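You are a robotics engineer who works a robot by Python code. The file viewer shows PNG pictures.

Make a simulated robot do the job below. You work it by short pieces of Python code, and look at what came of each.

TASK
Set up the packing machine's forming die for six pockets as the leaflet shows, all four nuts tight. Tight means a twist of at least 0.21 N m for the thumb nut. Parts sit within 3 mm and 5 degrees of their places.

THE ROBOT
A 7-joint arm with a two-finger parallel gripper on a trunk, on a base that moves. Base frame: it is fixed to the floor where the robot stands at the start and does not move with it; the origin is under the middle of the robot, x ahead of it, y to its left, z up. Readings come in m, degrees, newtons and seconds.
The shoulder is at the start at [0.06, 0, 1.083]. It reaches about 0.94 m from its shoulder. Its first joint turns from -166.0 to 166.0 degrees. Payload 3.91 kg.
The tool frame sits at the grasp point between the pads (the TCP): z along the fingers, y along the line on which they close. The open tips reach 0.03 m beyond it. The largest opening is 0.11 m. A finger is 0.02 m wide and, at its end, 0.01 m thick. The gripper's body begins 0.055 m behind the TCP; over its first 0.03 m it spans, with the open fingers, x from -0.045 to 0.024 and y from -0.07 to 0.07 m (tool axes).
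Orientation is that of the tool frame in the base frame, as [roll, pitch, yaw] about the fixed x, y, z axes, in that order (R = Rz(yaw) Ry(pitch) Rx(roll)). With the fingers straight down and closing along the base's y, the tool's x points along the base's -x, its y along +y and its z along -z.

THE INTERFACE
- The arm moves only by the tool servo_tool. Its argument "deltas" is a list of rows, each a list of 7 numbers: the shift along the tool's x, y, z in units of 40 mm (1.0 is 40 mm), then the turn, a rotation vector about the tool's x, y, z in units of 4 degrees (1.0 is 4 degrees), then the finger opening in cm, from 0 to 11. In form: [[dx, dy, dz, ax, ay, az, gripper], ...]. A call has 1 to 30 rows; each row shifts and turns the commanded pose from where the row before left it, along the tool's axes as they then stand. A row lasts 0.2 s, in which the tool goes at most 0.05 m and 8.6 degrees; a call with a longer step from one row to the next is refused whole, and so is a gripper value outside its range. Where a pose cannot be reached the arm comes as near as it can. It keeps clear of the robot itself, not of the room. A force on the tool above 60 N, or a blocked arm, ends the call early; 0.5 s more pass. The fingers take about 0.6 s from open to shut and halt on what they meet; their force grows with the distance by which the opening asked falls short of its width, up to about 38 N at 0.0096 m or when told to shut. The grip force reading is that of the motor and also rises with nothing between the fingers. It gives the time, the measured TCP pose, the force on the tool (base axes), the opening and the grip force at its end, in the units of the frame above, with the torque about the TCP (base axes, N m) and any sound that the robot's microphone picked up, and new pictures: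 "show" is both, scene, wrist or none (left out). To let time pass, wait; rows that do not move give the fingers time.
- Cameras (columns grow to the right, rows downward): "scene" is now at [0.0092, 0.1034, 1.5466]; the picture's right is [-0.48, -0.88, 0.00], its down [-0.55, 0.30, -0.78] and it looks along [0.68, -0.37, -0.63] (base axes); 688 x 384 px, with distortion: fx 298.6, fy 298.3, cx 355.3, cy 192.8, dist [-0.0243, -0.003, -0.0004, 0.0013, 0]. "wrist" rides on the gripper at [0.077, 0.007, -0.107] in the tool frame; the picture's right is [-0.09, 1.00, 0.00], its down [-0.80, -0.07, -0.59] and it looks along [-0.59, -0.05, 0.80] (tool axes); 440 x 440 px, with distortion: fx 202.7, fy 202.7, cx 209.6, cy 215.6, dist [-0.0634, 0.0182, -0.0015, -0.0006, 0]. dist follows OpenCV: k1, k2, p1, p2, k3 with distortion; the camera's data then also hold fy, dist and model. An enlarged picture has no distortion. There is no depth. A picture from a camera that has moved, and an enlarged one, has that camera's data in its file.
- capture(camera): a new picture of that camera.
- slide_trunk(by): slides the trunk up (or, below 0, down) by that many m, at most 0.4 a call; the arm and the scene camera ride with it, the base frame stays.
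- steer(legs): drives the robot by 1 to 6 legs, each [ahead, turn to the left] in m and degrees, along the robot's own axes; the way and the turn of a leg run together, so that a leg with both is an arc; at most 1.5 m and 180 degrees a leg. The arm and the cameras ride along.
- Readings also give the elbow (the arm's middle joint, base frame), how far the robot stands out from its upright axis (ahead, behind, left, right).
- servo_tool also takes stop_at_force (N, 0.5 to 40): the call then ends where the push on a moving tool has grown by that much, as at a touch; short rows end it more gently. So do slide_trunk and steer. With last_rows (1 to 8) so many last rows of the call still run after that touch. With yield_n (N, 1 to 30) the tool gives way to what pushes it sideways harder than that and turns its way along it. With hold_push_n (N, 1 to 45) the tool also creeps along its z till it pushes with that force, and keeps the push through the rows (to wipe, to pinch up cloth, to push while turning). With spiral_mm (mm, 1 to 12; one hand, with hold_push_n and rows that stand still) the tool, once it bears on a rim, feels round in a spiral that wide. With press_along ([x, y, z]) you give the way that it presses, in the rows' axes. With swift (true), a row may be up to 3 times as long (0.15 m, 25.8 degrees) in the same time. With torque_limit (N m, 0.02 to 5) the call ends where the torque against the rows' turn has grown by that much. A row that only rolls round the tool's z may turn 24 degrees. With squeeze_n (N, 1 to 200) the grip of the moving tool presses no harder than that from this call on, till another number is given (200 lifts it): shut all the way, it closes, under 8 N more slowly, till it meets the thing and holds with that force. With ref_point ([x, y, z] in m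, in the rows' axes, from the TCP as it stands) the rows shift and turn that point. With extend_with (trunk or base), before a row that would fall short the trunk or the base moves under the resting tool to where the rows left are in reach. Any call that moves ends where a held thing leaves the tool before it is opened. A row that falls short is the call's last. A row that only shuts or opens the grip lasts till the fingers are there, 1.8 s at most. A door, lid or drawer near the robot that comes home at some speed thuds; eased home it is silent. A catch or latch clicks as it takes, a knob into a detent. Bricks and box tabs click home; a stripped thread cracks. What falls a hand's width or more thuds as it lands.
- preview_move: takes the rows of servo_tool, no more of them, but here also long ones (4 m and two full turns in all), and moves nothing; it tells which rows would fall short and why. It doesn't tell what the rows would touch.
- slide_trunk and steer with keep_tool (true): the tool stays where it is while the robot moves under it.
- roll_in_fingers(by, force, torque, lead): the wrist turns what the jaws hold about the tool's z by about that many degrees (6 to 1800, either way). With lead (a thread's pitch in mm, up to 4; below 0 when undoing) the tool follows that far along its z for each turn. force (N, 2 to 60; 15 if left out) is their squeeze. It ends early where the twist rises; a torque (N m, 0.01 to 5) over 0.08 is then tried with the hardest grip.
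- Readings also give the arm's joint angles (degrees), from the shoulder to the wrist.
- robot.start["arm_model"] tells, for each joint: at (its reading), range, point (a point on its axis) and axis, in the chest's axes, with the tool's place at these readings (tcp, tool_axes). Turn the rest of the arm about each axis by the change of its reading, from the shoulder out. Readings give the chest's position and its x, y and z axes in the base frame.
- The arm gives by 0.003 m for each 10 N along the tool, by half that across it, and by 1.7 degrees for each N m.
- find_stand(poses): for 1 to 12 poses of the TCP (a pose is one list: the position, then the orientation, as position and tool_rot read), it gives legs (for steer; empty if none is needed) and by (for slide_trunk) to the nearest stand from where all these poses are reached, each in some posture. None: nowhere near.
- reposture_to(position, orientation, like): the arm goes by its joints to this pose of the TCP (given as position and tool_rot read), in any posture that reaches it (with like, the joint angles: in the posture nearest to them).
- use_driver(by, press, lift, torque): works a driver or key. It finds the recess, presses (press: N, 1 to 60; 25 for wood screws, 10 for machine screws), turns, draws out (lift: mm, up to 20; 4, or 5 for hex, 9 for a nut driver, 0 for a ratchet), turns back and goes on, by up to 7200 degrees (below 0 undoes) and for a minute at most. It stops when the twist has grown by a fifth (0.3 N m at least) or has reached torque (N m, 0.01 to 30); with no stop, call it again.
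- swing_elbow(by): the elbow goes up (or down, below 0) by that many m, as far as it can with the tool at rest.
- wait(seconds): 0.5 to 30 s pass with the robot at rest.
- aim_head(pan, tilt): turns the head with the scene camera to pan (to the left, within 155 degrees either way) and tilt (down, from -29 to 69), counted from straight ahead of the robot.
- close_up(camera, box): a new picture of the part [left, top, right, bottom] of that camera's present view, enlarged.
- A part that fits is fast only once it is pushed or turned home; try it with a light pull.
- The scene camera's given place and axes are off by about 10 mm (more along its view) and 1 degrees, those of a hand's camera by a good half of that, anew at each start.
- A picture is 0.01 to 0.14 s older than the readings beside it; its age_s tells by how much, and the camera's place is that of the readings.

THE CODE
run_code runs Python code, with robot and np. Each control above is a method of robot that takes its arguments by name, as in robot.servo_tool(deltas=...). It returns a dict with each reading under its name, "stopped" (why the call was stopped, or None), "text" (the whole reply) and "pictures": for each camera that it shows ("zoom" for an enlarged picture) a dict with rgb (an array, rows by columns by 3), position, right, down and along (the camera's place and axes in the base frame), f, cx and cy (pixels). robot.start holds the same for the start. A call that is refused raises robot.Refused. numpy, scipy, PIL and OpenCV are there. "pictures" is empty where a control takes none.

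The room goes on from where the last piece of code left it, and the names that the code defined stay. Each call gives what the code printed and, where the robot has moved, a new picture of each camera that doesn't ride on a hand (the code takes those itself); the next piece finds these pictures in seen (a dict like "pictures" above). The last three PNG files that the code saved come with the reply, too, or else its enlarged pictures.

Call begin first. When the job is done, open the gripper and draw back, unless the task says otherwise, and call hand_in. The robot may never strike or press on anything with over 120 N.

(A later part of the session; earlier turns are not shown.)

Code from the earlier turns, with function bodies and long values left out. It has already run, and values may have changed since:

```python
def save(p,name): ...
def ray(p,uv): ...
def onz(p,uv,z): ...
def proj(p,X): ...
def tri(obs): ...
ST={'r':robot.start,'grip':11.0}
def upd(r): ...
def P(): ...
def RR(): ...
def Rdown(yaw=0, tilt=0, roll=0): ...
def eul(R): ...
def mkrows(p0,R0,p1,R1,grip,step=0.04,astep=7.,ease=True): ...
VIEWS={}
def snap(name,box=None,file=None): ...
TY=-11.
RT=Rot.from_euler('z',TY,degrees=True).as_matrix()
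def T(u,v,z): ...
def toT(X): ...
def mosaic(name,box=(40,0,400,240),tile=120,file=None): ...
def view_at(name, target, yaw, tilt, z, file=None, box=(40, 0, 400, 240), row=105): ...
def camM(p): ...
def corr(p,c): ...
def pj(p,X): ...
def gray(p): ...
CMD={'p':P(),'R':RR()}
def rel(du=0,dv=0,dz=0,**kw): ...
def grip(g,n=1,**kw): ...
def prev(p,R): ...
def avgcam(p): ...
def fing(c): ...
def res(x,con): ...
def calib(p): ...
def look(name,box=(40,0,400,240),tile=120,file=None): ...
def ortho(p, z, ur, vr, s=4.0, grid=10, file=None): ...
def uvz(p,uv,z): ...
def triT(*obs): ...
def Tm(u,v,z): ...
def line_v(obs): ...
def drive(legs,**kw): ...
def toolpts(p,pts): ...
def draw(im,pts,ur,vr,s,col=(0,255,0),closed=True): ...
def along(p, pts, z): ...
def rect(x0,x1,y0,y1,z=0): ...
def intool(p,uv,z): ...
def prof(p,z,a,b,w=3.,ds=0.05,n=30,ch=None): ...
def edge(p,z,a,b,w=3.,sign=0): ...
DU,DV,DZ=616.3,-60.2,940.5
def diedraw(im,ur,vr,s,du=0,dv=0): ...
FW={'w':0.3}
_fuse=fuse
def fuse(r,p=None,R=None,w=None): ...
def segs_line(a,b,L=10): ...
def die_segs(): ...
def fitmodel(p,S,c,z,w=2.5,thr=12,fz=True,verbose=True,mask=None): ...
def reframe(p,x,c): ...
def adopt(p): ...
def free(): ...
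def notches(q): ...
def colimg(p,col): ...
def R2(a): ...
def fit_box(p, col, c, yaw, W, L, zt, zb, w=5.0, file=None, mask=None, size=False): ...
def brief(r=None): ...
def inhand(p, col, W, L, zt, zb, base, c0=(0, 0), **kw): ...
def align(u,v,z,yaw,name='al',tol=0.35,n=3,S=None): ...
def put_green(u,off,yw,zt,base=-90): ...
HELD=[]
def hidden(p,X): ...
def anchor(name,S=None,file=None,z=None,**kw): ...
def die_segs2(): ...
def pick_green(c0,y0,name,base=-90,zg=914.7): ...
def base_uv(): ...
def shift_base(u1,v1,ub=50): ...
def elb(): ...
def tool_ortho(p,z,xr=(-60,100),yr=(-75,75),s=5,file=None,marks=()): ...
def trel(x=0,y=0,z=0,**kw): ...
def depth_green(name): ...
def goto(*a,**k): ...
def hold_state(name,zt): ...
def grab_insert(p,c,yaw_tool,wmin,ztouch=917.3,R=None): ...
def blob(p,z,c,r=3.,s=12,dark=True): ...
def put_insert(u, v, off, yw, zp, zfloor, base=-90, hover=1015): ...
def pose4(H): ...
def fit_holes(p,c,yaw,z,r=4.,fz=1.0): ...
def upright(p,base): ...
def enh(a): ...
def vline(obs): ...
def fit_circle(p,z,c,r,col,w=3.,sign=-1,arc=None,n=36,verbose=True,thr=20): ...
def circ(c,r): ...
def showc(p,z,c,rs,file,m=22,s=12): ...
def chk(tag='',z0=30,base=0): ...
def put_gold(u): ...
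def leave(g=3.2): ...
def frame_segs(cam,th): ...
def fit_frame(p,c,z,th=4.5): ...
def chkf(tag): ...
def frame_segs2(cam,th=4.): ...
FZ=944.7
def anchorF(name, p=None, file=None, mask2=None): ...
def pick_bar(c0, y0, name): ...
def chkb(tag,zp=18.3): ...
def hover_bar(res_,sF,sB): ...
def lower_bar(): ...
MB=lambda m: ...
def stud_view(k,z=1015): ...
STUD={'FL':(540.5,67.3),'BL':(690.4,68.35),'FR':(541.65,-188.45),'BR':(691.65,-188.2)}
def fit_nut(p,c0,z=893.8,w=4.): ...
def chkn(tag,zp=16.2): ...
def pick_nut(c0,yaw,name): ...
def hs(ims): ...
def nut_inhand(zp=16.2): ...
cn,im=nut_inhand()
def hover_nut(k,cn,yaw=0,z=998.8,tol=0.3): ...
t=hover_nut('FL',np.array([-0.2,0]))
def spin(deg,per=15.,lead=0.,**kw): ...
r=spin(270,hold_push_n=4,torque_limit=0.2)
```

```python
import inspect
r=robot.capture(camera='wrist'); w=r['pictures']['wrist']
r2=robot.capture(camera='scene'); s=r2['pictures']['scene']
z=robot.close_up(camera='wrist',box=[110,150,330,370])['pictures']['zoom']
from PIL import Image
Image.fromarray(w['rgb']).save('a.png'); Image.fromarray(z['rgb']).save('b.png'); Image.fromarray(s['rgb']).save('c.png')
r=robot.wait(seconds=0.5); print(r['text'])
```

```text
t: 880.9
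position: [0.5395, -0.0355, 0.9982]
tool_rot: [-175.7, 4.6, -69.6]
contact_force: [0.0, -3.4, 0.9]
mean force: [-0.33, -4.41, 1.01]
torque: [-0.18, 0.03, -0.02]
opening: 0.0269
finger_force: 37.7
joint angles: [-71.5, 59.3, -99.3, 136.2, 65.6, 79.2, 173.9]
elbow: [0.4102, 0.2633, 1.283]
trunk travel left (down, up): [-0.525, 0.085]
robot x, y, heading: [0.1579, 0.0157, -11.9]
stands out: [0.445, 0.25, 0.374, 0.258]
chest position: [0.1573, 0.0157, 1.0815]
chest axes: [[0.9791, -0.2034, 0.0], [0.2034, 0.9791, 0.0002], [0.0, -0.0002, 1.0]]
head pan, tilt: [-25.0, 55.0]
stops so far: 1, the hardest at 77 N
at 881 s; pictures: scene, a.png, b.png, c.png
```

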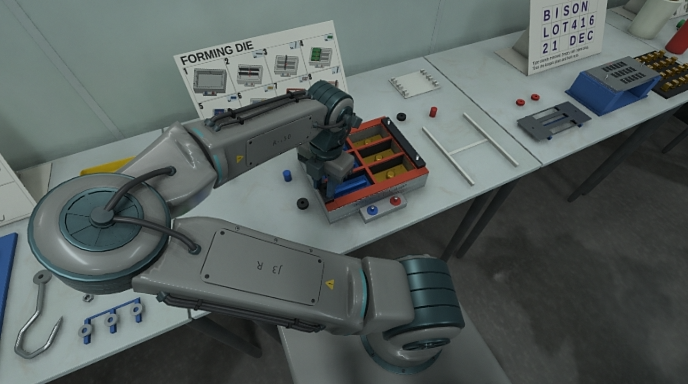

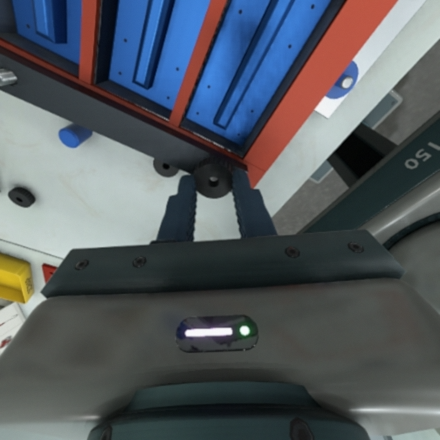

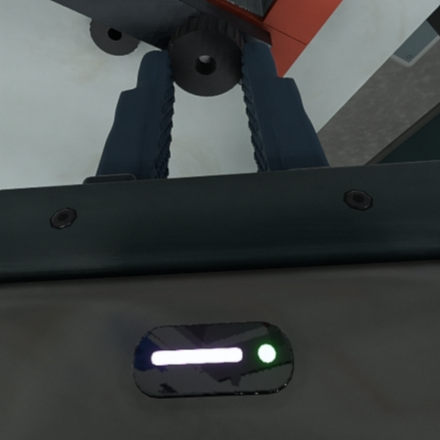

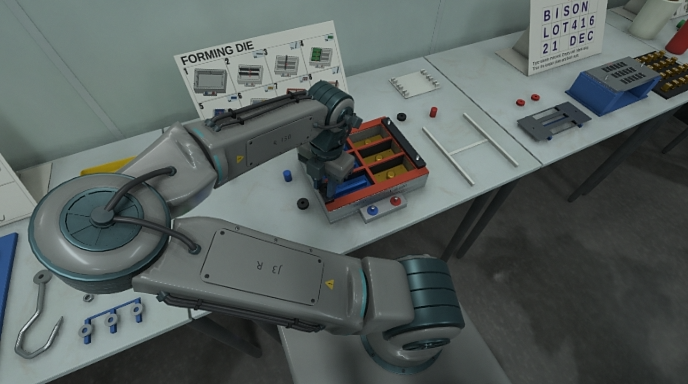

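```python
z=robot.close_up(camera='wrist',box=[170,135,260,225])['pictures']['zoom']
z2=robot.close_up(camera='scene',box=[290,140,400,230])['pictures']['zoom']
Image.fromarray(z['rgb']).save('a.png'); Image.fromarray(z2['rgb']).save('b.png')
```

```text
at 881 s; pictures: a.png, b.png
```

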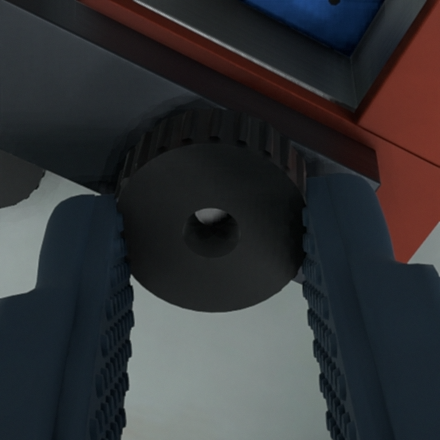

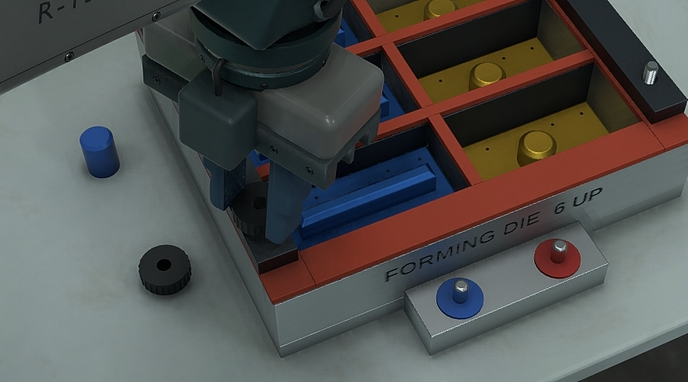

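```python
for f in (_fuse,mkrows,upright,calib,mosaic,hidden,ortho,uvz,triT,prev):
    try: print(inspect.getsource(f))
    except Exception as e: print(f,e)
print(CMD, FW, HELD)
p=look('x',box=(150,120,270,240),tile=120)
q=upright(p,0)
ims=[showc(q,1000-zp,(0,0),[4.3,15],None,m=22,s=10) for zp in (16,20,24)]
save(hs(ims),'a.png')
p=look('x2',box=(40,0,400,240)); save(p,'b.png')
print(MB)
```

```text
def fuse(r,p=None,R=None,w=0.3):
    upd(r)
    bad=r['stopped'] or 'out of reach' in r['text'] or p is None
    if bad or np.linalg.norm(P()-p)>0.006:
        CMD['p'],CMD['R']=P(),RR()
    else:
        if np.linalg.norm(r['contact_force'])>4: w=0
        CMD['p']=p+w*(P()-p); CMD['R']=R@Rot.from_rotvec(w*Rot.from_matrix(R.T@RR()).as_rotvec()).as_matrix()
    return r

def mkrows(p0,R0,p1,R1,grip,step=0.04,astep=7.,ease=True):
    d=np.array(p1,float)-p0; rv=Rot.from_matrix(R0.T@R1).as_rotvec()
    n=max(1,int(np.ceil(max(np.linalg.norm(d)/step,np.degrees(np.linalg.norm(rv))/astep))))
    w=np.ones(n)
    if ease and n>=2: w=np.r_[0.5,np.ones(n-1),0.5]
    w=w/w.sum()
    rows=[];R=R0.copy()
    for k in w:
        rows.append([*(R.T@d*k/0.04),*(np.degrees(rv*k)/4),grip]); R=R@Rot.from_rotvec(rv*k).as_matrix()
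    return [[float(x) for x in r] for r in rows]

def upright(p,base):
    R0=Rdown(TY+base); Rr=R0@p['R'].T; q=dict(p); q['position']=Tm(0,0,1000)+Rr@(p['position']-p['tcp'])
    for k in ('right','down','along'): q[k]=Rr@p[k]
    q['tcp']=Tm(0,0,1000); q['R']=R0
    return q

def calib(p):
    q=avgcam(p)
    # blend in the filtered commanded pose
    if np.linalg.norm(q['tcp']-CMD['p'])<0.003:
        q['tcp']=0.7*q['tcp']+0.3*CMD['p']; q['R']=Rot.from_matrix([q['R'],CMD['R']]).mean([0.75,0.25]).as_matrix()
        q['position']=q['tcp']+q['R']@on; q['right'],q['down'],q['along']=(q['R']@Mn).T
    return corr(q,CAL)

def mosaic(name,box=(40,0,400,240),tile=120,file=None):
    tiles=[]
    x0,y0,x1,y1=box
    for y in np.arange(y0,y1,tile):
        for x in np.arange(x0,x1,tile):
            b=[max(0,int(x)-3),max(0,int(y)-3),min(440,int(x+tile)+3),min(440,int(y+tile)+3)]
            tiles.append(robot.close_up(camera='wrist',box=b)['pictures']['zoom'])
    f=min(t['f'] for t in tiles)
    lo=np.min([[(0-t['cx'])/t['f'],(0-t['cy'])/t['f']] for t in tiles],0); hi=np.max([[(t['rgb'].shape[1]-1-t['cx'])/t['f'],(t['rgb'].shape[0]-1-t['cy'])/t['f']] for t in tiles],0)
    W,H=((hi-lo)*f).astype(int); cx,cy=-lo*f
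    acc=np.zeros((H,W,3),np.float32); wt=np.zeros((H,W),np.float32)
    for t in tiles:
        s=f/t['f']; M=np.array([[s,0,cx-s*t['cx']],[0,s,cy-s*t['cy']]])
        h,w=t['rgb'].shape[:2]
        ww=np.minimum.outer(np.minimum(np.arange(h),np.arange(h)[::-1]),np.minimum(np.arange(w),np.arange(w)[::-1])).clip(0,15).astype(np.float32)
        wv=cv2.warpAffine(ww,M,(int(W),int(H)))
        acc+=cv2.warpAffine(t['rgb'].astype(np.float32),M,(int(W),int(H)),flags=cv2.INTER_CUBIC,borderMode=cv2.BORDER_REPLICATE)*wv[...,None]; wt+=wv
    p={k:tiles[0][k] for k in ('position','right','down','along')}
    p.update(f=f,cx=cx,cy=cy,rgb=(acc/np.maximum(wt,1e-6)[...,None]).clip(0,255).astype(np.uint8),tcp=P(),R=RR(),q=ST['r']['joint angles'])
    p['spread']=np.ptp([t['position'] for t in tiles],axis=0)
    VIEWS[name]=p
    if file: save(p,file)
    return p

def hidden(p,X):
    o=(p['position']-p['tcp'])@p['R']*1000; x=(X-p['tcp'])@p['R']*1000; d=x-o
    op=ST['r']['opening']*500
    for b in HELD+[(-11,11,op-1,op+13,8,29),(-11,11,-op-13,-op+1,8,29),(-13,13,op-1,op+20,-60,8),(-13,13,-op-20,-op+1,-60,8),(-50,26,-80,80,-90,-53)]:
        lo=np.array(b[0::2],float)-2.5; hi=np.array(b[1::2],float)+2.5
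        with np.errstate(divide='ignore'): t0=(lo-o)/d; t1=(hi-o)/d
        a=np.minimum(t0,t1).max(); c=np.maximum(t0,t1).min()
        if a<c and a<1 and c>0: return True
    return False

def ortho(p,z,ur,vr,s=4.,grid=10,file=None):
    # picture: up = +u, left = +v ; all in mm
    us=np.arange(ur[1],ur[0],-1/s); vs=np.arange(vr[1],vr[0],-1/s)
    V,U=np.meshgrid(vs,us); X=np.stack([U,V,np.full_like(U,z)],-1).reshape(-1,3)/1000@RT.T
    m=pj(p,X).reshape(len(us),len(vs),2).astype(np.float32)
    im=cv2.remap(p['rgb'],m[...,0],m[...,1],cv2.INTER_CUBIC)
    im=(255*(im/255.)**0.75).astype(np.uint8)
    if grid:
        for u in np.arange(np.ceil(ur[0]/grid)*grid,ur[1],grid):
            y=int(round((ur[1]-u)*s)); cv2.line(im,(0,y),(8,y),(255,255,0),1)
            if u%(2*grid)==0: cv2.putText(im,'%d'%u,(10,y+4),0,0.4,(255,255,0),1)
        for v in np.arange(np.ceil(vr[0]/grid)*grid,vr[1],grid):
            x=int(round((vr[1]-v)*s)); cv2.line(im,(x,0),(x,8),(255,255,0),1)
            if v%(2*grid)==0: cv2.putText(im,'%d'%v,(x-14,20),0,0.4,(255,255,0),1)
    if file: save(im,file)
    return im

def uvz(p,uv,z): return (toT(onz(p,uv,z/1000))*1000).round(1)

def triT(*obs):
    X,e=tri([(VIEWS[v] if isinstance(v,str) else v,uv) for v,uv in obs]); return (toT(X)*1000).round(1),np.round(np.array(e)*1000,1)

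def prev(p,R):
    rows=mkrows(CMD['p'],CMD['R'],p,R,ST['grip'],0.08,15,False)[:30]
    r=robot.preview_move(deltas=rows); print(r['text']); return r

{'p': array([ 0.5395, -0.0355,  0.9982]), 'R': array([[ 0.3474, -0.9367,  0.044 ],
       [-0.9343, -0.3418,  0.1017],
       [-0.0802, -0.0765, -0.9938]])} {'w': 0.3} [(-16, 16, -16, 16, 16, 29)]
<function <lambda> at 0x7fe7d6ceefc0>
at 881 s; pictures: a.png, b.png
```

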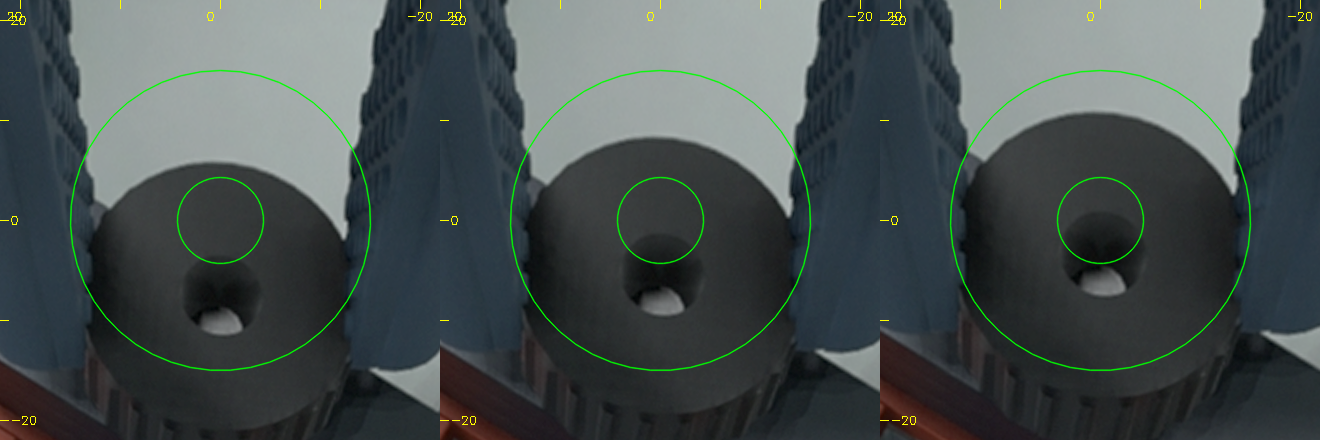

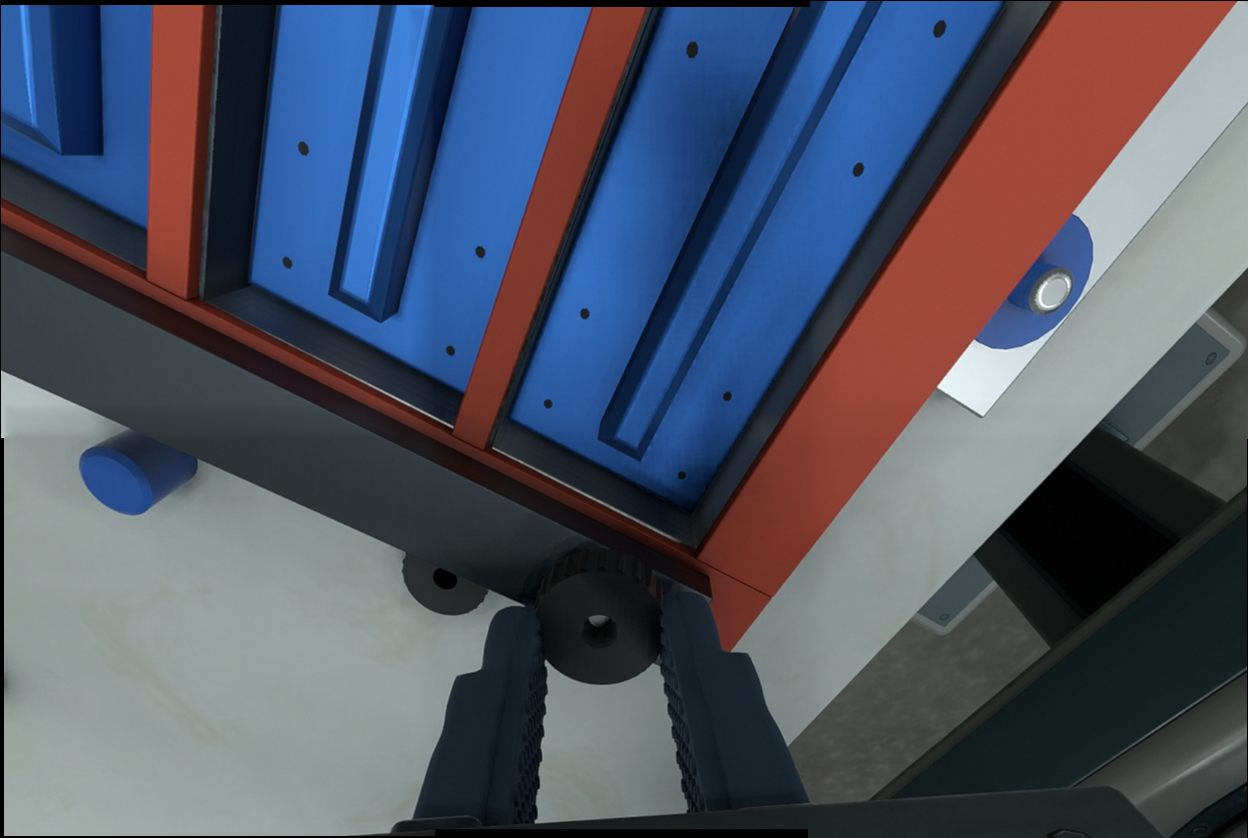

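```python
q=anchorF('x3',mask2=MB)
ims=[showc(q,zz,STUD['FL'],[4.3,15],None,m=22,s=10) for zz in (972,975,978)]
save(hs(ims),'a.png')
print((toT(q['position'])*1000).round(1))
```

```text
Traceback (most recent call last):
  File "code125", line 1, in <module>
    q=anchorF('x3',mask2=MB)
  File "code109", line 18, in anchorF
    x=fitmodel(q,S,c,FZ,w=w,thr=25,mask=lambda m:hidden(q,Tm(*m,FZ)) or (mask2 is not None and mask2(m)),verbose=(w==1.0)); q=reframe(q,x,c)
  File "code30", line 33, in fitmodel
    x=least_squares(f,np.zeros(4),loss='soft_l1').x; x=least_squares(f,x,loss='cauchy').x
      ~~~~~~~~~~~~~^^^^^^^^^^^^^^^^^^^^^^^^^^^^^^
  File "code30", line 32, in <lambda>
    f=lambda x: np.r_[(A@x-o)*wt/0.15,x[3]/(0.7 if fz else 0.001),x[2]/0.02]
                       ~^~
ValueError: matmul: Input operand 1 has a mismatch in its core dimension 0, with gufunc signature (n?,k),(k,m?)->(n?,m?) (size 4 is different from 0)
at 881 s; pictures: 1656_zoom.png, 1657_zoom.png, 1658_zoom.png
```

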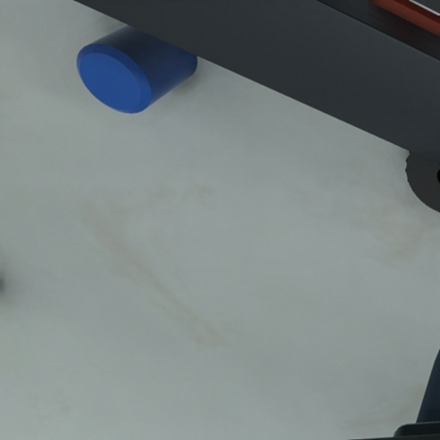

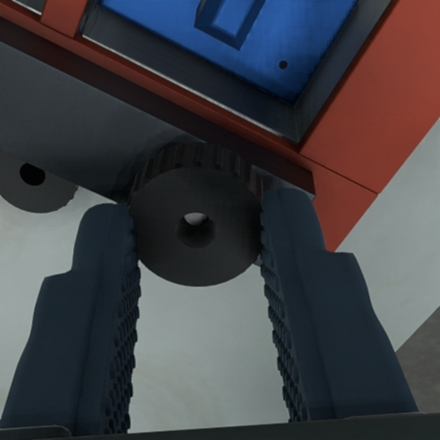

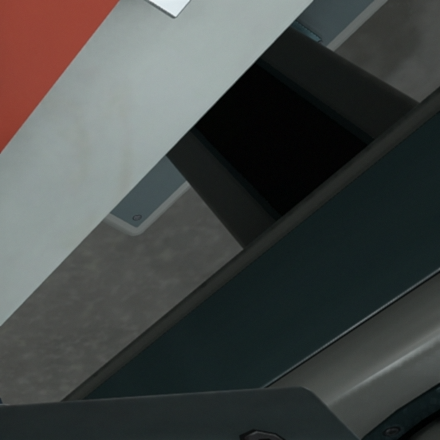

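```python
print(FZ,DU,DV)
p=VIEWS['x3']; c=np.array([DU,DV])
ur=(490,680); vr=(-40,110)
im=ortho(p,FZ,ur,vr,s=5)
S=frame_segs2(toT(p['position'])[:2]*1000-c)
print(S[:3])
save(im,'a.png')
```

```text
944.7 616.3 -60.2
[(array([ -95. , -109.2]), array([-95.   , -96.675]), -1, 0.4, -4.0), (array([-95.   , -96.675]), array([-95.  , -84.15]), -1, 0.4, -4.0), (array([-95.  , -84.15]), array([-95.   , -71.625]), -1, 0.4, -4.0)]
at 881 s; pictures: a.png
```

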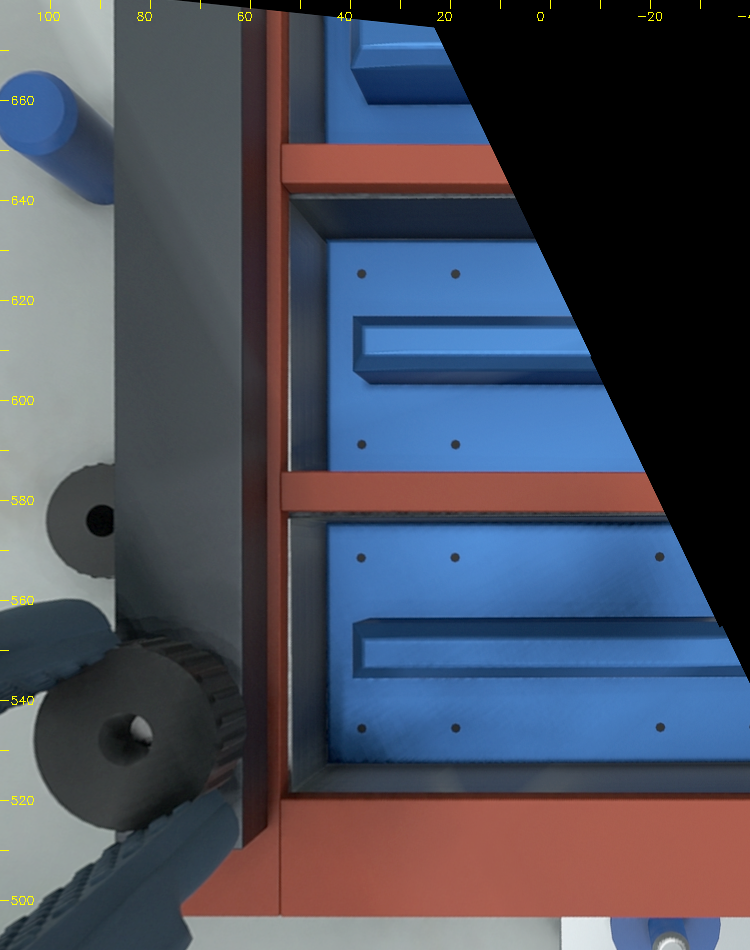

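```python
p=VIEWS['x3']; c=np.array([DU,DV]); q=dict(p); rgb=p['rgb']
a=rgb.astype(np.float32); m=(a[...,0]-1.45*a[...,1])/(a.sum(2)+30)*600
q['rgb']=np.repeat(np.clip(m+20,0,110)[...,None],3,2)
print(type(MB), MB(np.array([600,0.])), hidden(q,Tm(600,0,FZ)), ST['r']['opening'], RT.round(3), TY)
try:
    for w in (3,1.2,1.0):
        S=frame_segs2(toT(q['position'])[:2]*1000-c)
        x=fitmodel(q,S,c,FZ,w=w,thr=25,mask=lambda m:hidden(q,Tm(*m,FZ)) or MB(m),verbose=True); q=reframe(q,x,c)
except Exception as e: print(e)
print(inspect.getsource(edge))
```

```text
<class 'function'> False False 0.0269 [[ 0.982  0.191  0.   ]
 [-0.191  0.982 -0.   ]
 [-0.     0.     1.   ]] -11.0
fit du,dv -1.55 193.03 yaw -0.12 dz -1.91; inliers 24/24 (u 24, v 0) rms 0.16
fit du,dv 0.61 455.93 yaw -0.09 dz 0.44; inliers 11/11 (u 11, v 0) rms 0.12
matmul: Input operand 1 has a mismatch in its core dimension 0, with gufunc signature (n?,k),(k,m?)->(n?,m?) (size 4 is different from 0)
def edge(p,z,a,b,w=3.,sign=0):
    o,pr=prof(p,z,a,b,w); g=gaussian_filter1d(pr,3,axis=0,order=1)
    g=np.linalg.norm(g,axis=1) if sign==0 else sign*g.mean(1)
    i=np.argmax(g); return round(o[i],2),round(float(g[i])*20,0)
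at 881 s; pictures: none, as the robot has not moved
```

```python
src=inspect.getsource(fitmodel).replace("x[2]/0.02]","x[2]/0.02,x[0]/3,x[1]/3]")
exec(src)
p=VIEWS['x3']
ims=[showc(p,zz,STUD['FL'],[4.3,15],None,m=22,s=10) for zz in (972,975,978)]
save(hs(ims),'a.png')
```

```text
at 881 s; pictures: a.png
```

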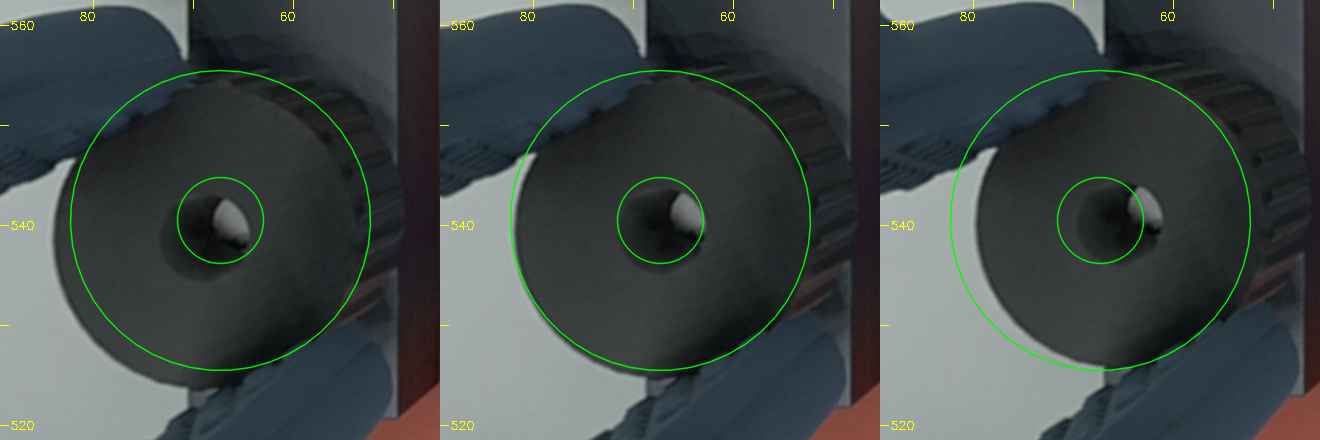

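```python
free(); CMD['p'],CMD['R']=P(),RR()
grip(4.4,3)
HELD[:]=[]
rel(dz=0.03,step=0.005)
print(ST['r']['joint angles'])
goto(Tm(540.5,67.3,1040),Rdown(TY+150),step=0.01,astep=4); print(ST['r']['joint angles'])
goto(None,Rdown(TY+210),astep=5); print(ST['r']['joint angles'], toT(ST['r']['elbow']))
```

```text
t 881.9 uvz [535.7  68.9 998.1] rot [ -4.7  -4.9 121.5] F [0.2 0.4 1.1] T [-0.    0.01  0.  ] op 43.9 ff 0.1 mean force: [-0.04, -1.12, 0.27] stops so far: 1, the hardest at 77 N
t 883.7 uvz [ 536.1   68.  1027.3] rot [ -4.7  -4.8 121.6] F [ 0.6 -0.2 -0.5] T [ 0.01  0.02 -0.01] op 43.9 ff 0.0 stops so far: 1, the hardest at 77 N
[-71.1, 64.1, -106.2, 134.4, 64.5, 88.2, 172.5]
t 885.8 uvz [ 541.2   67.9 1041.2] rot [ -0.1  -0.1 150.2] F [-0.2 -1.1  0.3] T [-0.01  0.01 -0.01] op 43.9 ff 0.1 stops so far: 1, the hardest at 77 N
[-75.0, 61.2, -106.2, 131.5, 58.1, 82.3, 150.6]
t 888.6 uvz [ 541.4   68.4 1040.4] rot [  -0.2   -0.2 -149.7] F [-0.5 -0.3 -0.2] T [-0.01  0.03  0.  ] op 43.9 ff 0.1 stops so far: 1, the hardest at 77 N
[-79.2, 46.9, -100.7, 131.4, 49.9, 69.7, 100.1] [0.3014 0.3052 1.3465]
at 889 s; pictures: scene
```

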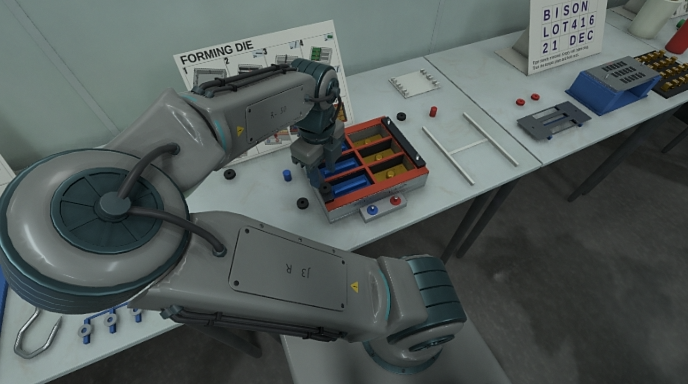

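```python
goto(None,Rdown(TY+285),astep=6); print(ST['r']['joint angles'], toT(ST['r']['elbow']))
goto(None,Rdown(TY+360),astep=6); print(ST['r']['joint angles'], toT(ST['r']['elbow']))
r=robot.swing_elbow(by=0.15); upd(r); brief(r); print(r['joint angles'], toT(r['elbow']))
print(robot.start['arm_model'])
```

```text
t 891.6 uvz [ 541.2   68.2 1040.7] rot [ -0.2   0.2 -74.9] F [ 0.3 -0.1  0.6] T [ 0.    0.   -0.02] op 43.9 ff 0.2 stops so far: 1, the hardest at 77 N
[-83.1, 26.2, -92.4, 131.5, 32.8, 54.8, 44.1] [0.2735 0.2056 1.4231]
t 894.8 uvz [ 540.6   66.7 1039.1] rot [-0.1  0.1  0.2] F [ 0.4  0.6 -0.2] T [-0.03 -0.01 -0.01] op 43.9 ff 0.1 stops so far: 1, the hardest at 77 N
[-77.2, 8.2, -76.8, 131.5, 10.9, 47.4, -8.0] [0.2629 0.0998 1.4553]
t 895.2 uvz [ 540.6   66.9 1039.1] rot [0.2 0.2 0.3] F [-1.   0.2  0. ] T [ 0.03 -0.    0.  ] op 43.9 ff 0.1 out of reach, approached as far as the arm can: row 1 stops so far: 1, the hardest at 77 N
[-77.3, 8.2, -76.8, 131.5, 11.0, 47.4, -7.9] [0.2629 0.0998 1.4553]
{'at': [27.82, 14.98, -73.08, 101.81, 14.89, 74.25, -104.47], 'range': [[-164.0, 164.0], [-84.0, 118.0], [-147.0, 147.0], [2.0, 147.0], [-164.0, 164.0], [-115.0, 115.0], [-172.0, 172.0]], 'point': [[0.06, 0.0, -0.1599], [0.06, 0.0001, 0.0001], [0.0861, -0.0137, 0.1102], [0.1394, -0.0827, 0.3643], [0.1194, -0.1991, 0.3691], [0.0622, -0.4209, 0.3045], [0.0622, -0.4209, 0.2345]], 'axis': [[0.0, 0.0, -1.0], [0.4666, 0.8844, 0.0], [0.2286, -0.1206, 0.966], [0.9532, -0.1738, -0.2473], [-0.2403, -0.932, -0.2713], [0.9683, -0.2497, 0.0001], [0.0001, -0.0002, -1.0]], 'slides': [False, False, False, False, False, False, False], 'tcp': [0.0622, -0.421, 0.0995], 'tool_axes': [[-1.0, -0.0001, -0.0001], [-0.0001, 1.0, -0.0002], [0.0001, -0.0002, -1.0]]}
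at 895 s; pictures: scene
```

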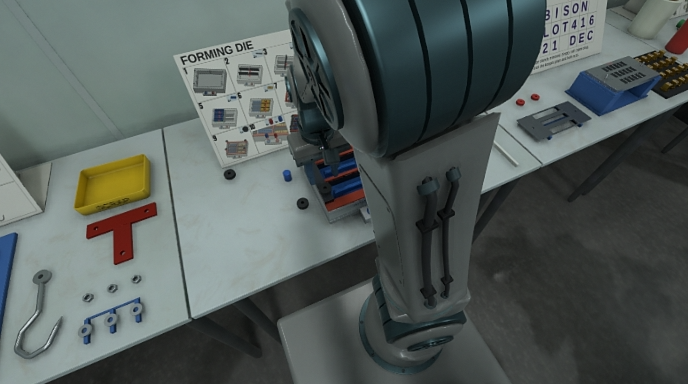

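```python
free(); CMD['p'],CMD['R']=P(),RR()
goto(Tm(540.5,67.3,1020),Rdown(TY),step=0.01)
q=anchorF('n1',mask2=MB,file='b.png')
ims=[showc(q,zz,STUD['FL'],[4.3,15],None,m=22,s=10) for zz in (973,975,977)]
save(hs(ims),'a.png')
```

```text
t 896.2 uvz [ 540.4   68.3 1021. ] rot [-0.2 -0.2 -0.3] F [-0.4 -0.4 -0.3] T [ 0.02  0.   -0.03] op 43.9 ff 0.1 stops so far: 1, the hardest at 77 N
fit du,dv -0.00 -0.03 yaw -0.01 dz -0.00; inliers 36/43 (u 30, v 6) rms 0.23
   tool [ 541.     68.47 1020.86] [-0.19 -0.22 -0.36] shift [0.  0.5 0.1]
at 896 s; pictures: scene, b.png, a.png
```

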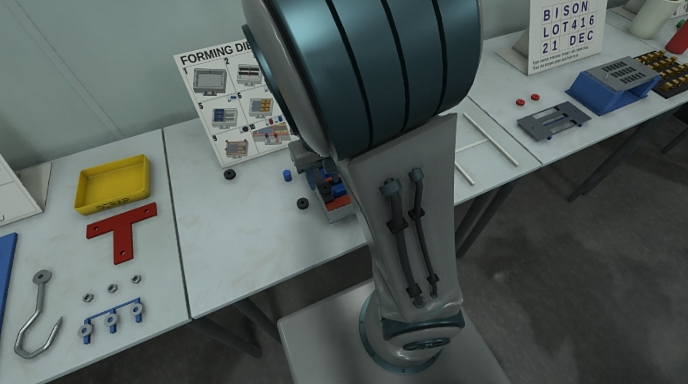

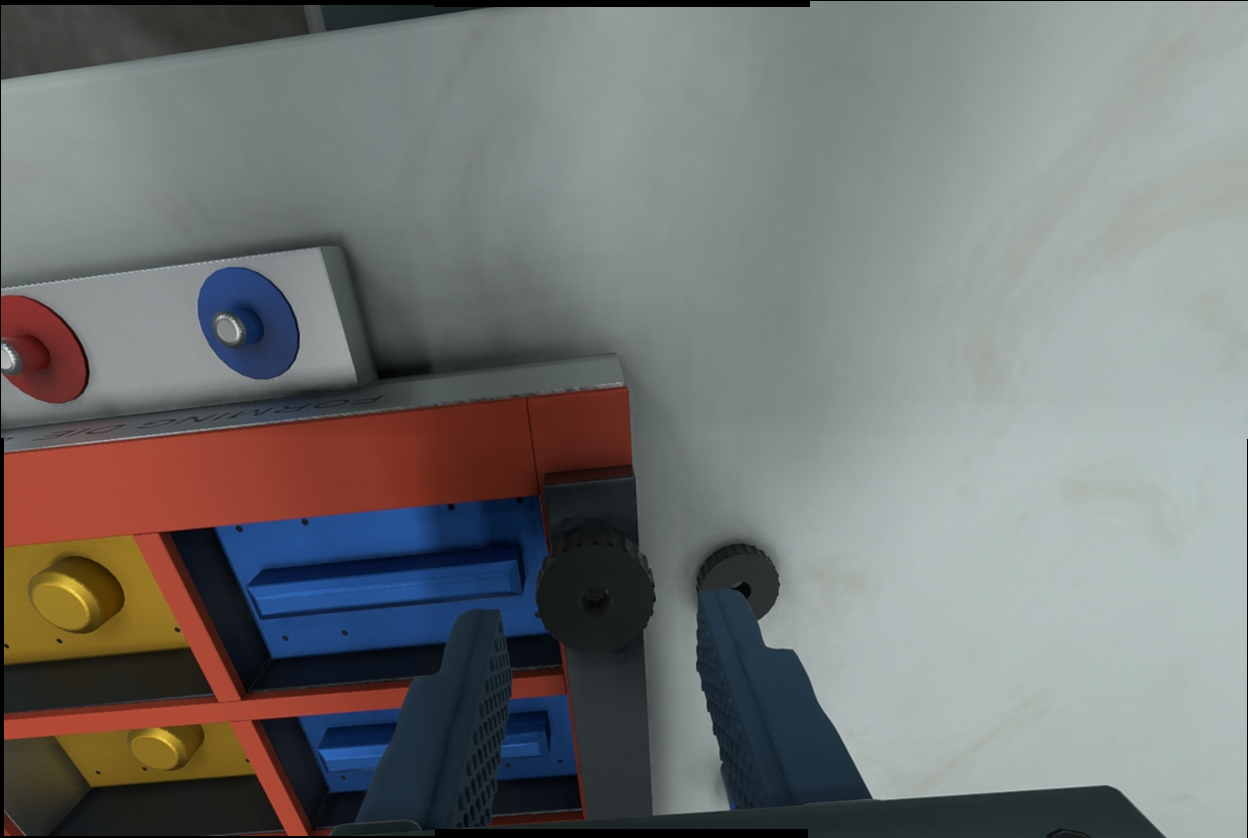

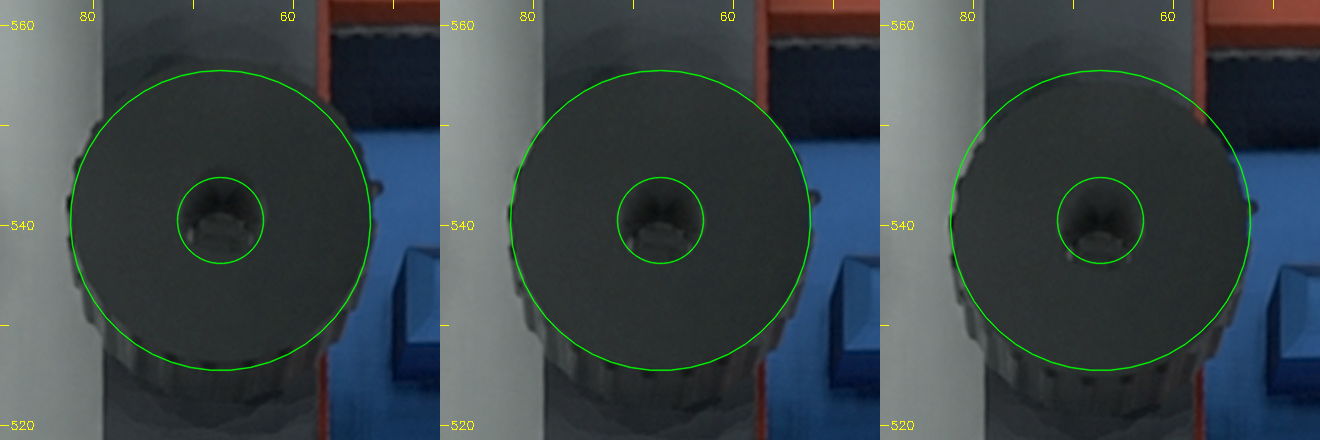

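```python
def align(t,z,yaw=0,tol=0.3,n=5):
    for i in range(n):
        q=anchorF('al',mask2=MB); e=toT(q['tcp'])[:2]*1000-t
        if np.abs(e).max()<tol: break
        if i<n-1: goto(Tm(*t,z),Rdown(TY+yaw) if i==0 else CMD['R'],step=0.004,quiet=True)
    print('err',e.round(2)); return q
t=np.array(STUD['FL'])
goto(Tm(*t,993),Rdown(TY),grip=3.8,step=0.005)
q=align(t,993)
save(showc(q,975,t,[4.3,15],None,m=25,s=10),'a.png')
r=robot.roll_in_fingers(by=360,lead=1.25,force=12,torque=0.3); print(r['text']); free(); fuse(r); brief(r)
```

```text
t 897.9 uvz [541.6  66.9 994.5] rot [-0.1  0.3  0.2] F [ 0.3 -0.   0.5] T [ 0.01  0.01 -0.02] op 37.5 ff 0.1 stops so far: 1, the hardest at 77 N
fit du,dv 0.05 -0.02 yaw 0.03 dz -0.08; inliers 24/29 (u 20, v 4) rms 0.13
   tool [540.59  68.53 994.47] [-0.04  0.16  0.08] shift [-0.5  1.8  0.5]
fit du,dv 0.02 -0.03 yaw 0.00 dz -0.04; inliers 22/29 (u 20, v 2) rms 0.06
   tool [540.05  67.56 993.57] [-0.01  0.19  0.11] shift [-0.7  1.   0.8]
fit du,dv 0.02 -0.02 yaw 0.00 dz -0.03; inliers 23/29 (u 20, v 3) rms 0.11
   tool [540.62  66.14 992.44] [-0.01  0.23  0.12] shift [-0.5  0.1  0.6]
fit du,dv -0.01 -0.01 yaw -0.01 dz -0.01; inliers 24/29 (u 20, v 4) rms 0.13
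   tool [541.16  67.68 992.89] [-0.05  0.2   0.08] shift [-0.   1.2  0.3]
fit du,dv 0.02 -0.02 yaw 0.00 dz -0.03; inliers 22/29 (u 20, v 2) rms 0.07
   tool [540.22  68.32 993.11] [-0.06  0.23  0.1 ] shift [0.2 1.6 0.7]
err [-0.28  1.02]
t: 918.5
position: [0.5433, -0.0365, 0.9907]
tool_rot: [-179.9, -0.2, -10.9]
contact_force: [-0.4, 0.0, 0.5]
mean force: [-0.31, -0.24, -0.06]
torque: [0.0, -0.01, 0.03]
opening: 0.0449
finger_force: 0.1
joint angles: [-75.2, 44.9, -90.7, 135.4, 54.8, 60.2, 128.2]
elbow: [0.3712, 0.2256, 1.3489]
trunk travel left (down, up): [-0.526, 0.084]
robot x, y, heading: [0.1579, 0.0157, -11.9]
stands out: [0.491, 0.25, 0.33, 0.258]
chest position: [0.1574, 0.0177, 1.0806]
chest axes: [[0.9791, -0.2035, 0.0], [0.2035, 0.9791, -0.0001], [0.0, 0.0001, 1.0]]
head pan, tilt: [-25.0, 55.0]
stops so far: 1, the hardest at 77 N
fingers rolled: 360.0
strokes: 3
t 918.5 uvz [540.3  67.8 990.7] rot [  -0.1    0.2 -179.9] F [-0.4 -0.1  0.5] T [ 0.   -0.01  0.03] op 44.9 ff 0.1 mean force: [-0.31, -0.24, -0.06] stops so far: 1, the hardest at 77 N fingers rolled: 360.0 strokes: 3
at 919 s; pictures: scene, a.png
```

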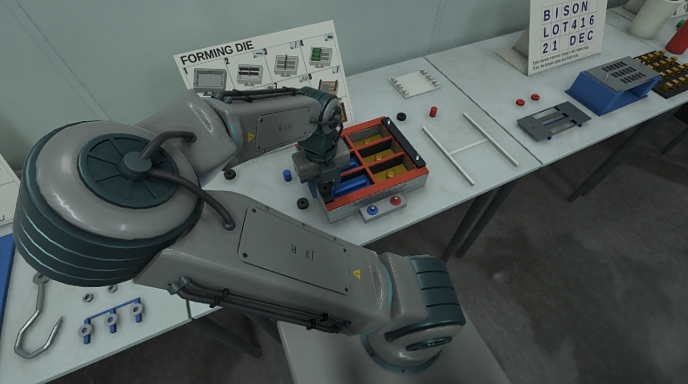

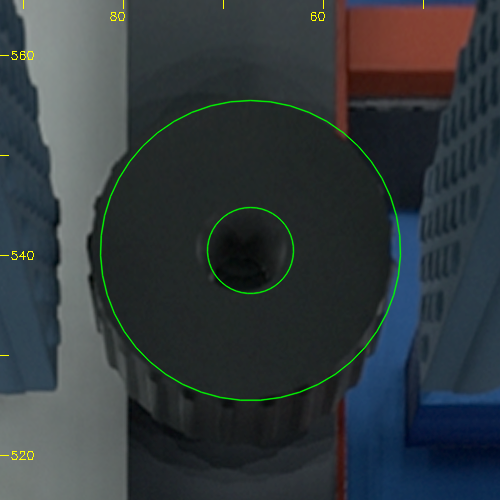

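```python
def nut_pose(p,c0,z0,verbose=True):
    # in-hand depth of the nut's top, assuming it is on the tool's axis
    ims=[showc(p,zz,c0,[4.3,15],None,m=22,s=10) for zz in (z0-1.5,z0,z0+1.5)]
    return hs(ims)
p=look('x',box=(150,120,270,240),tile=120)
print((toT(p['tcp'])*1000).round(1))
save(nut_pose(p,STUD['FL'],973.7),'a.png')
```

```text
[540.8  67.2 990.2]
at 919 s; pictures: a.png
```

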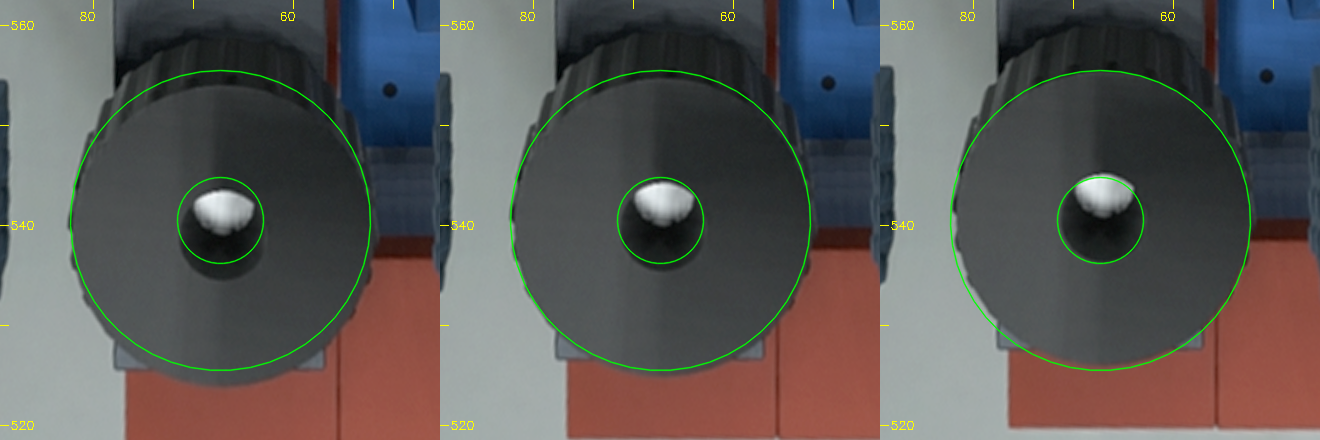

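```python
r=robot.roll_in_fingers(by=720,lead=1.25,force=12,torque=0.3); free(); fuse(r); brief(r); print(r['joint angles'])
p=look('x',box=(150,120,270,240),tile=120)
print((toT(p['tcp'])*1000).round(1))
save(nut_pose(p,STUD['FL'],972),'a.png')
```

```text
t 965.3 uvz [539.3  68.8 988.5] rot [ -0.3  -0.4 179.8] F [ 1.2  0.7 -0.6] T [-0.    0.01  0.02] op 44.5 ff 0.0 mean force: [-0.23, -0.38, 0.12] stops so far: 1, the hardest at 77 N fingers rolled: 720.0 strokes: 5
[-70.7, 24.6, -76.4, 135.2, 35.4, 44.9, 148.2]
[540.1  68.1 989. ]
at 965 s; pictures: scene, a.png
```

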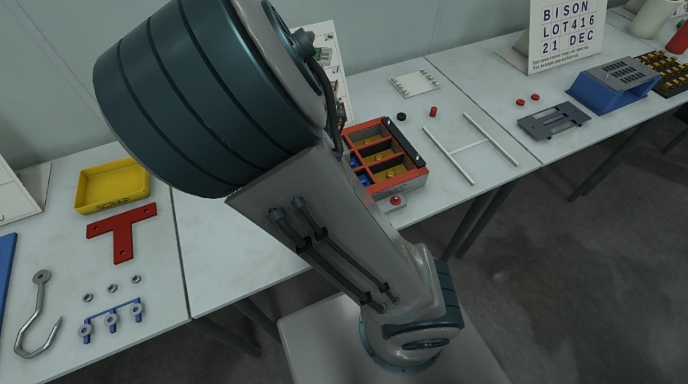

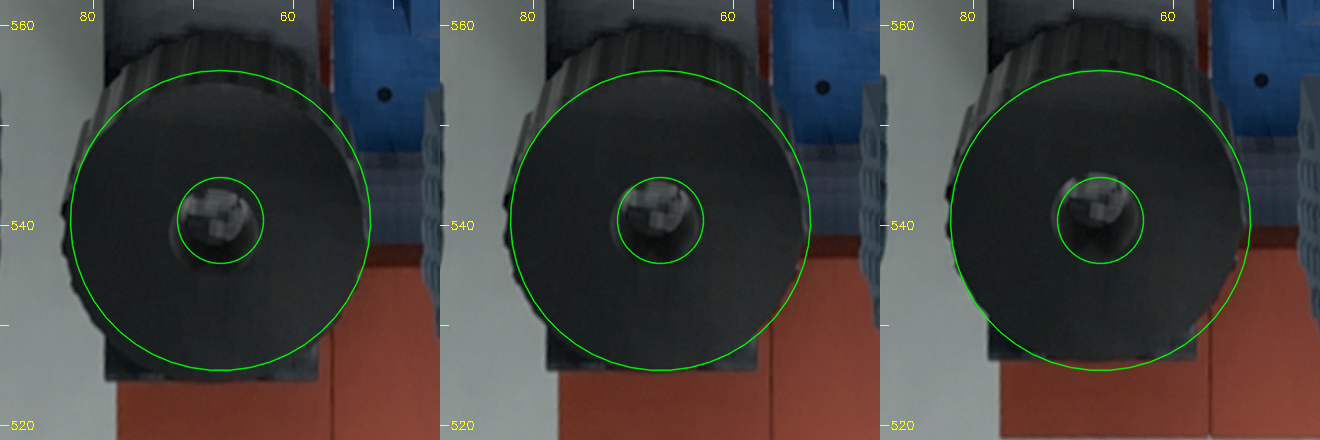

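```python
CMD['p'],CMD['R']=p['tcp'].copy(),p['R'].copy()
goto(Tm(540.5,67.9,990.5),Rdown(TY+180),step=0.003)
r=robot.roll_in_fingers(by=1800,lead=1.25,force=12,torque=0.3); free(); fuse(r); brief(r); print(r['text'])
p=look('x',box=(150,120,270,240),tile=120)
print((toT(p['tcp'])*1000).round(1))
save(nut_pose(p,STUD['FL'],967),'a.png')
```

```text
t 965.9 uvz [539.5  67.4 989.2] rot [ -0.    0.1 179.7] F [ 0.6 -0.7  0.3] T [-0.02 -0.04  0.02] op 38.5 ff 0.1 stops so far: 1, the hardest at 77 N
t 989.3 uvz [539.9  67.8 988.9] rot [   0.2   -0.4 -103. ] F [-0.3  0.6 -0.7] T [0.01 0.03 0.01] op 43.2 ff 0.1 mean force: [0.29, 0.21, 0.18] stops so far: 1, the hardest at 77 N fingers rolled: 113.0 strokes: 3 stopped: the twist at the wrist rose to the torque asked for
t: 989.3
position: [0.5429, -0.0365, 0.9889]
tool_rot: [179.8, 0.4, 66.0]
contact_force: [-0.2, 0.7, -0.7]
mean force: [0.29, 0.21, 0.18]
torque: [0.02, 0.03, 0.01]
opening: 0.0432
finger_force: 0.1
joint angles: [-56.4, 13.2, -56.1, 135.3, 17.0, 38.5, 89.8]
elbow: [0.3133, 0.0557, 1.4469]
trunk travel left (down, up): [-0.525, 0.085]
robot x, y, heading: [0.1579, 0.0157, -11.9]
stands out: [0.448, 0.25, 0.258, 0.258]
chest position: [0.1568, 0.0169, 1.0814]
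chest axes: [[0.9791, -0.2036, 0.0], [0.2036, 0.9791, -0.0001], [0.0, 0.0001, 1.0]]
head pan, tilt: [-25.0, 55.0]
stops so far: 1, the hardest at 77 N
fingers rolled: 113.0
strokes: 3
stopped: the twist at the wrist rose to the torque asked for
[540.3  67.8 989.4]
at 989 s; pictures: scene, a.png
```

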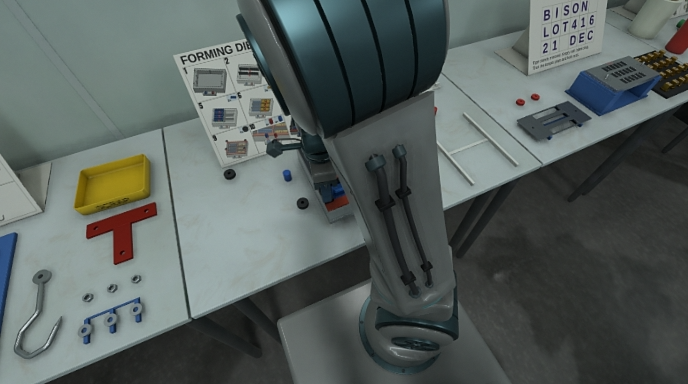

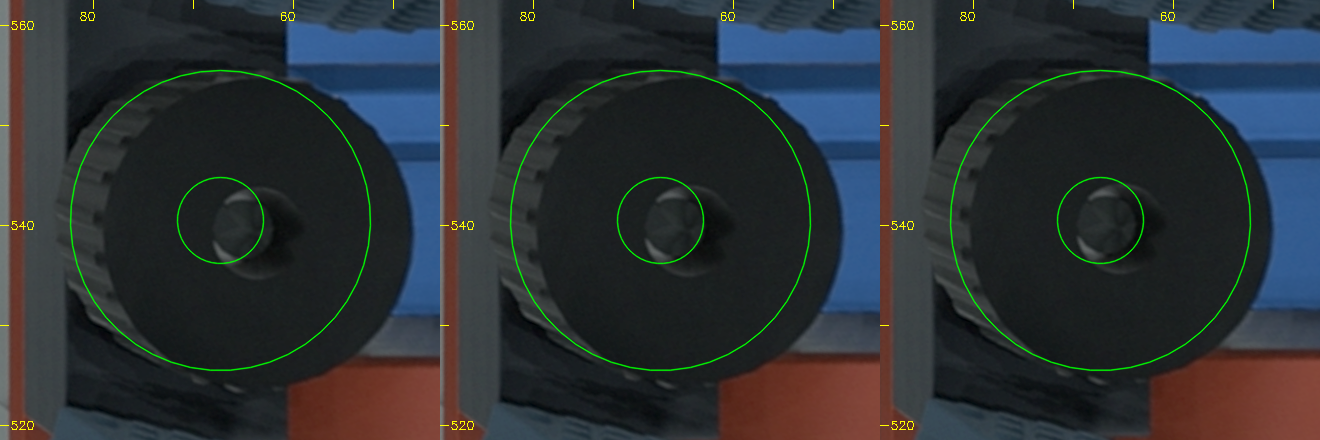

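```python
goto(Tm(540.5,67.8,1030),None,step=0.008)
goto(Tm(540.5,67.8,1030),Rdown(TY),astep=6); print(ST['r']['joint angles'])
# camera looks towards +u at yaw 0; go to the left of the die, low down, turned so that it faces the nut
goto(Tm(500,190,1030),Rdown(TY),step=0.03)
r=goto(Tm(490,190,950),Rdown(TY),step=0.015)
w=robot.capture(camera='wrist')['pictures']['wrist']; save(w,'a.png')
print(pj(w,[Tm(540.5,67.3,965)]))
```

```text
t 991.0 uvz [ 541.    68.6 1029.6] rot [   0.3   -0.4 -103.1] F [ 0.5 -0.   0.3] T [ 0.   -0.01  0.05] op 38.1 ff 0.0 stops so far: 1, the hardest at 77 N
t 995.1 uvz [ 540.4   69.6 1029.3] rot [-0.1  0.1  0.1] F [1.  0.1 0. ] T [0.01 0.   0.01] op 38.1 ff 0.0 stops so far: 1, the hardest at 77 N
[-49.2, 4.3, -46.0, 132.4, 4.3, 44.8, -0.6]
t 996.6 uvz [ 500.3  190.5 1030.2] rot [-0.2  0.1 -0.1] F [-0.4  0.5  0. ] T [-0.03 -0.01  0.02] op 38.1 ff 0.0 stops so far: 1, the hardest at 77 N
t 998.4 uvz [487.9 189.8 950.5] rot [-0.1  0.2 -0.1] F [-0.2  0.3 -0.7] T [ 0.   -0.02  0.03] op 38.1 ff 0.0 stops so far: 1, the hardest at 77 N
[[ 58.8332 289.6911]]
at 998 s; pictures: scene, a.png
```

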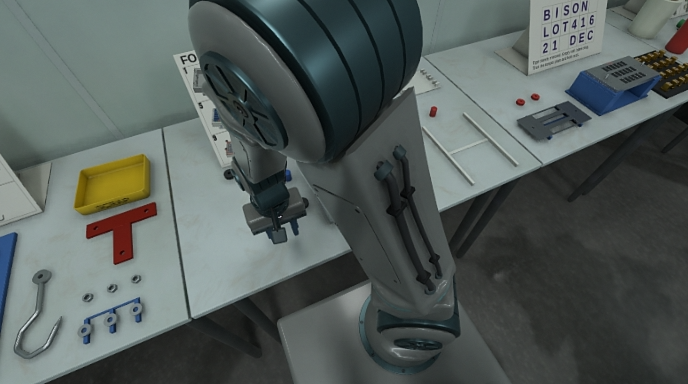

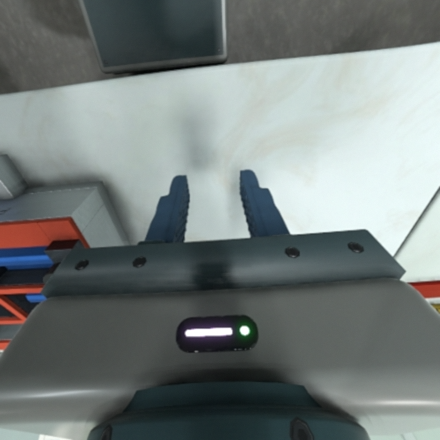

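```python
goto(Tm(540,200,1020),Rdown(TY-45),step=0.02,grip=6)
prev(Tm(540,150,980),Rdown(TY-90,45))
```

```text
t 1000.5 uvz [ 540.5  199.4 1021.3] rot [  0.1   0.2 -44.9] F [ 0.6 -0.5 -1.1] T [-0.02  0.02 -0.02] op 60.4 ff 0.1 stops so far: 1, the hardest at 77 N
every row is in reach
at 1000 s; pictures: scene
```

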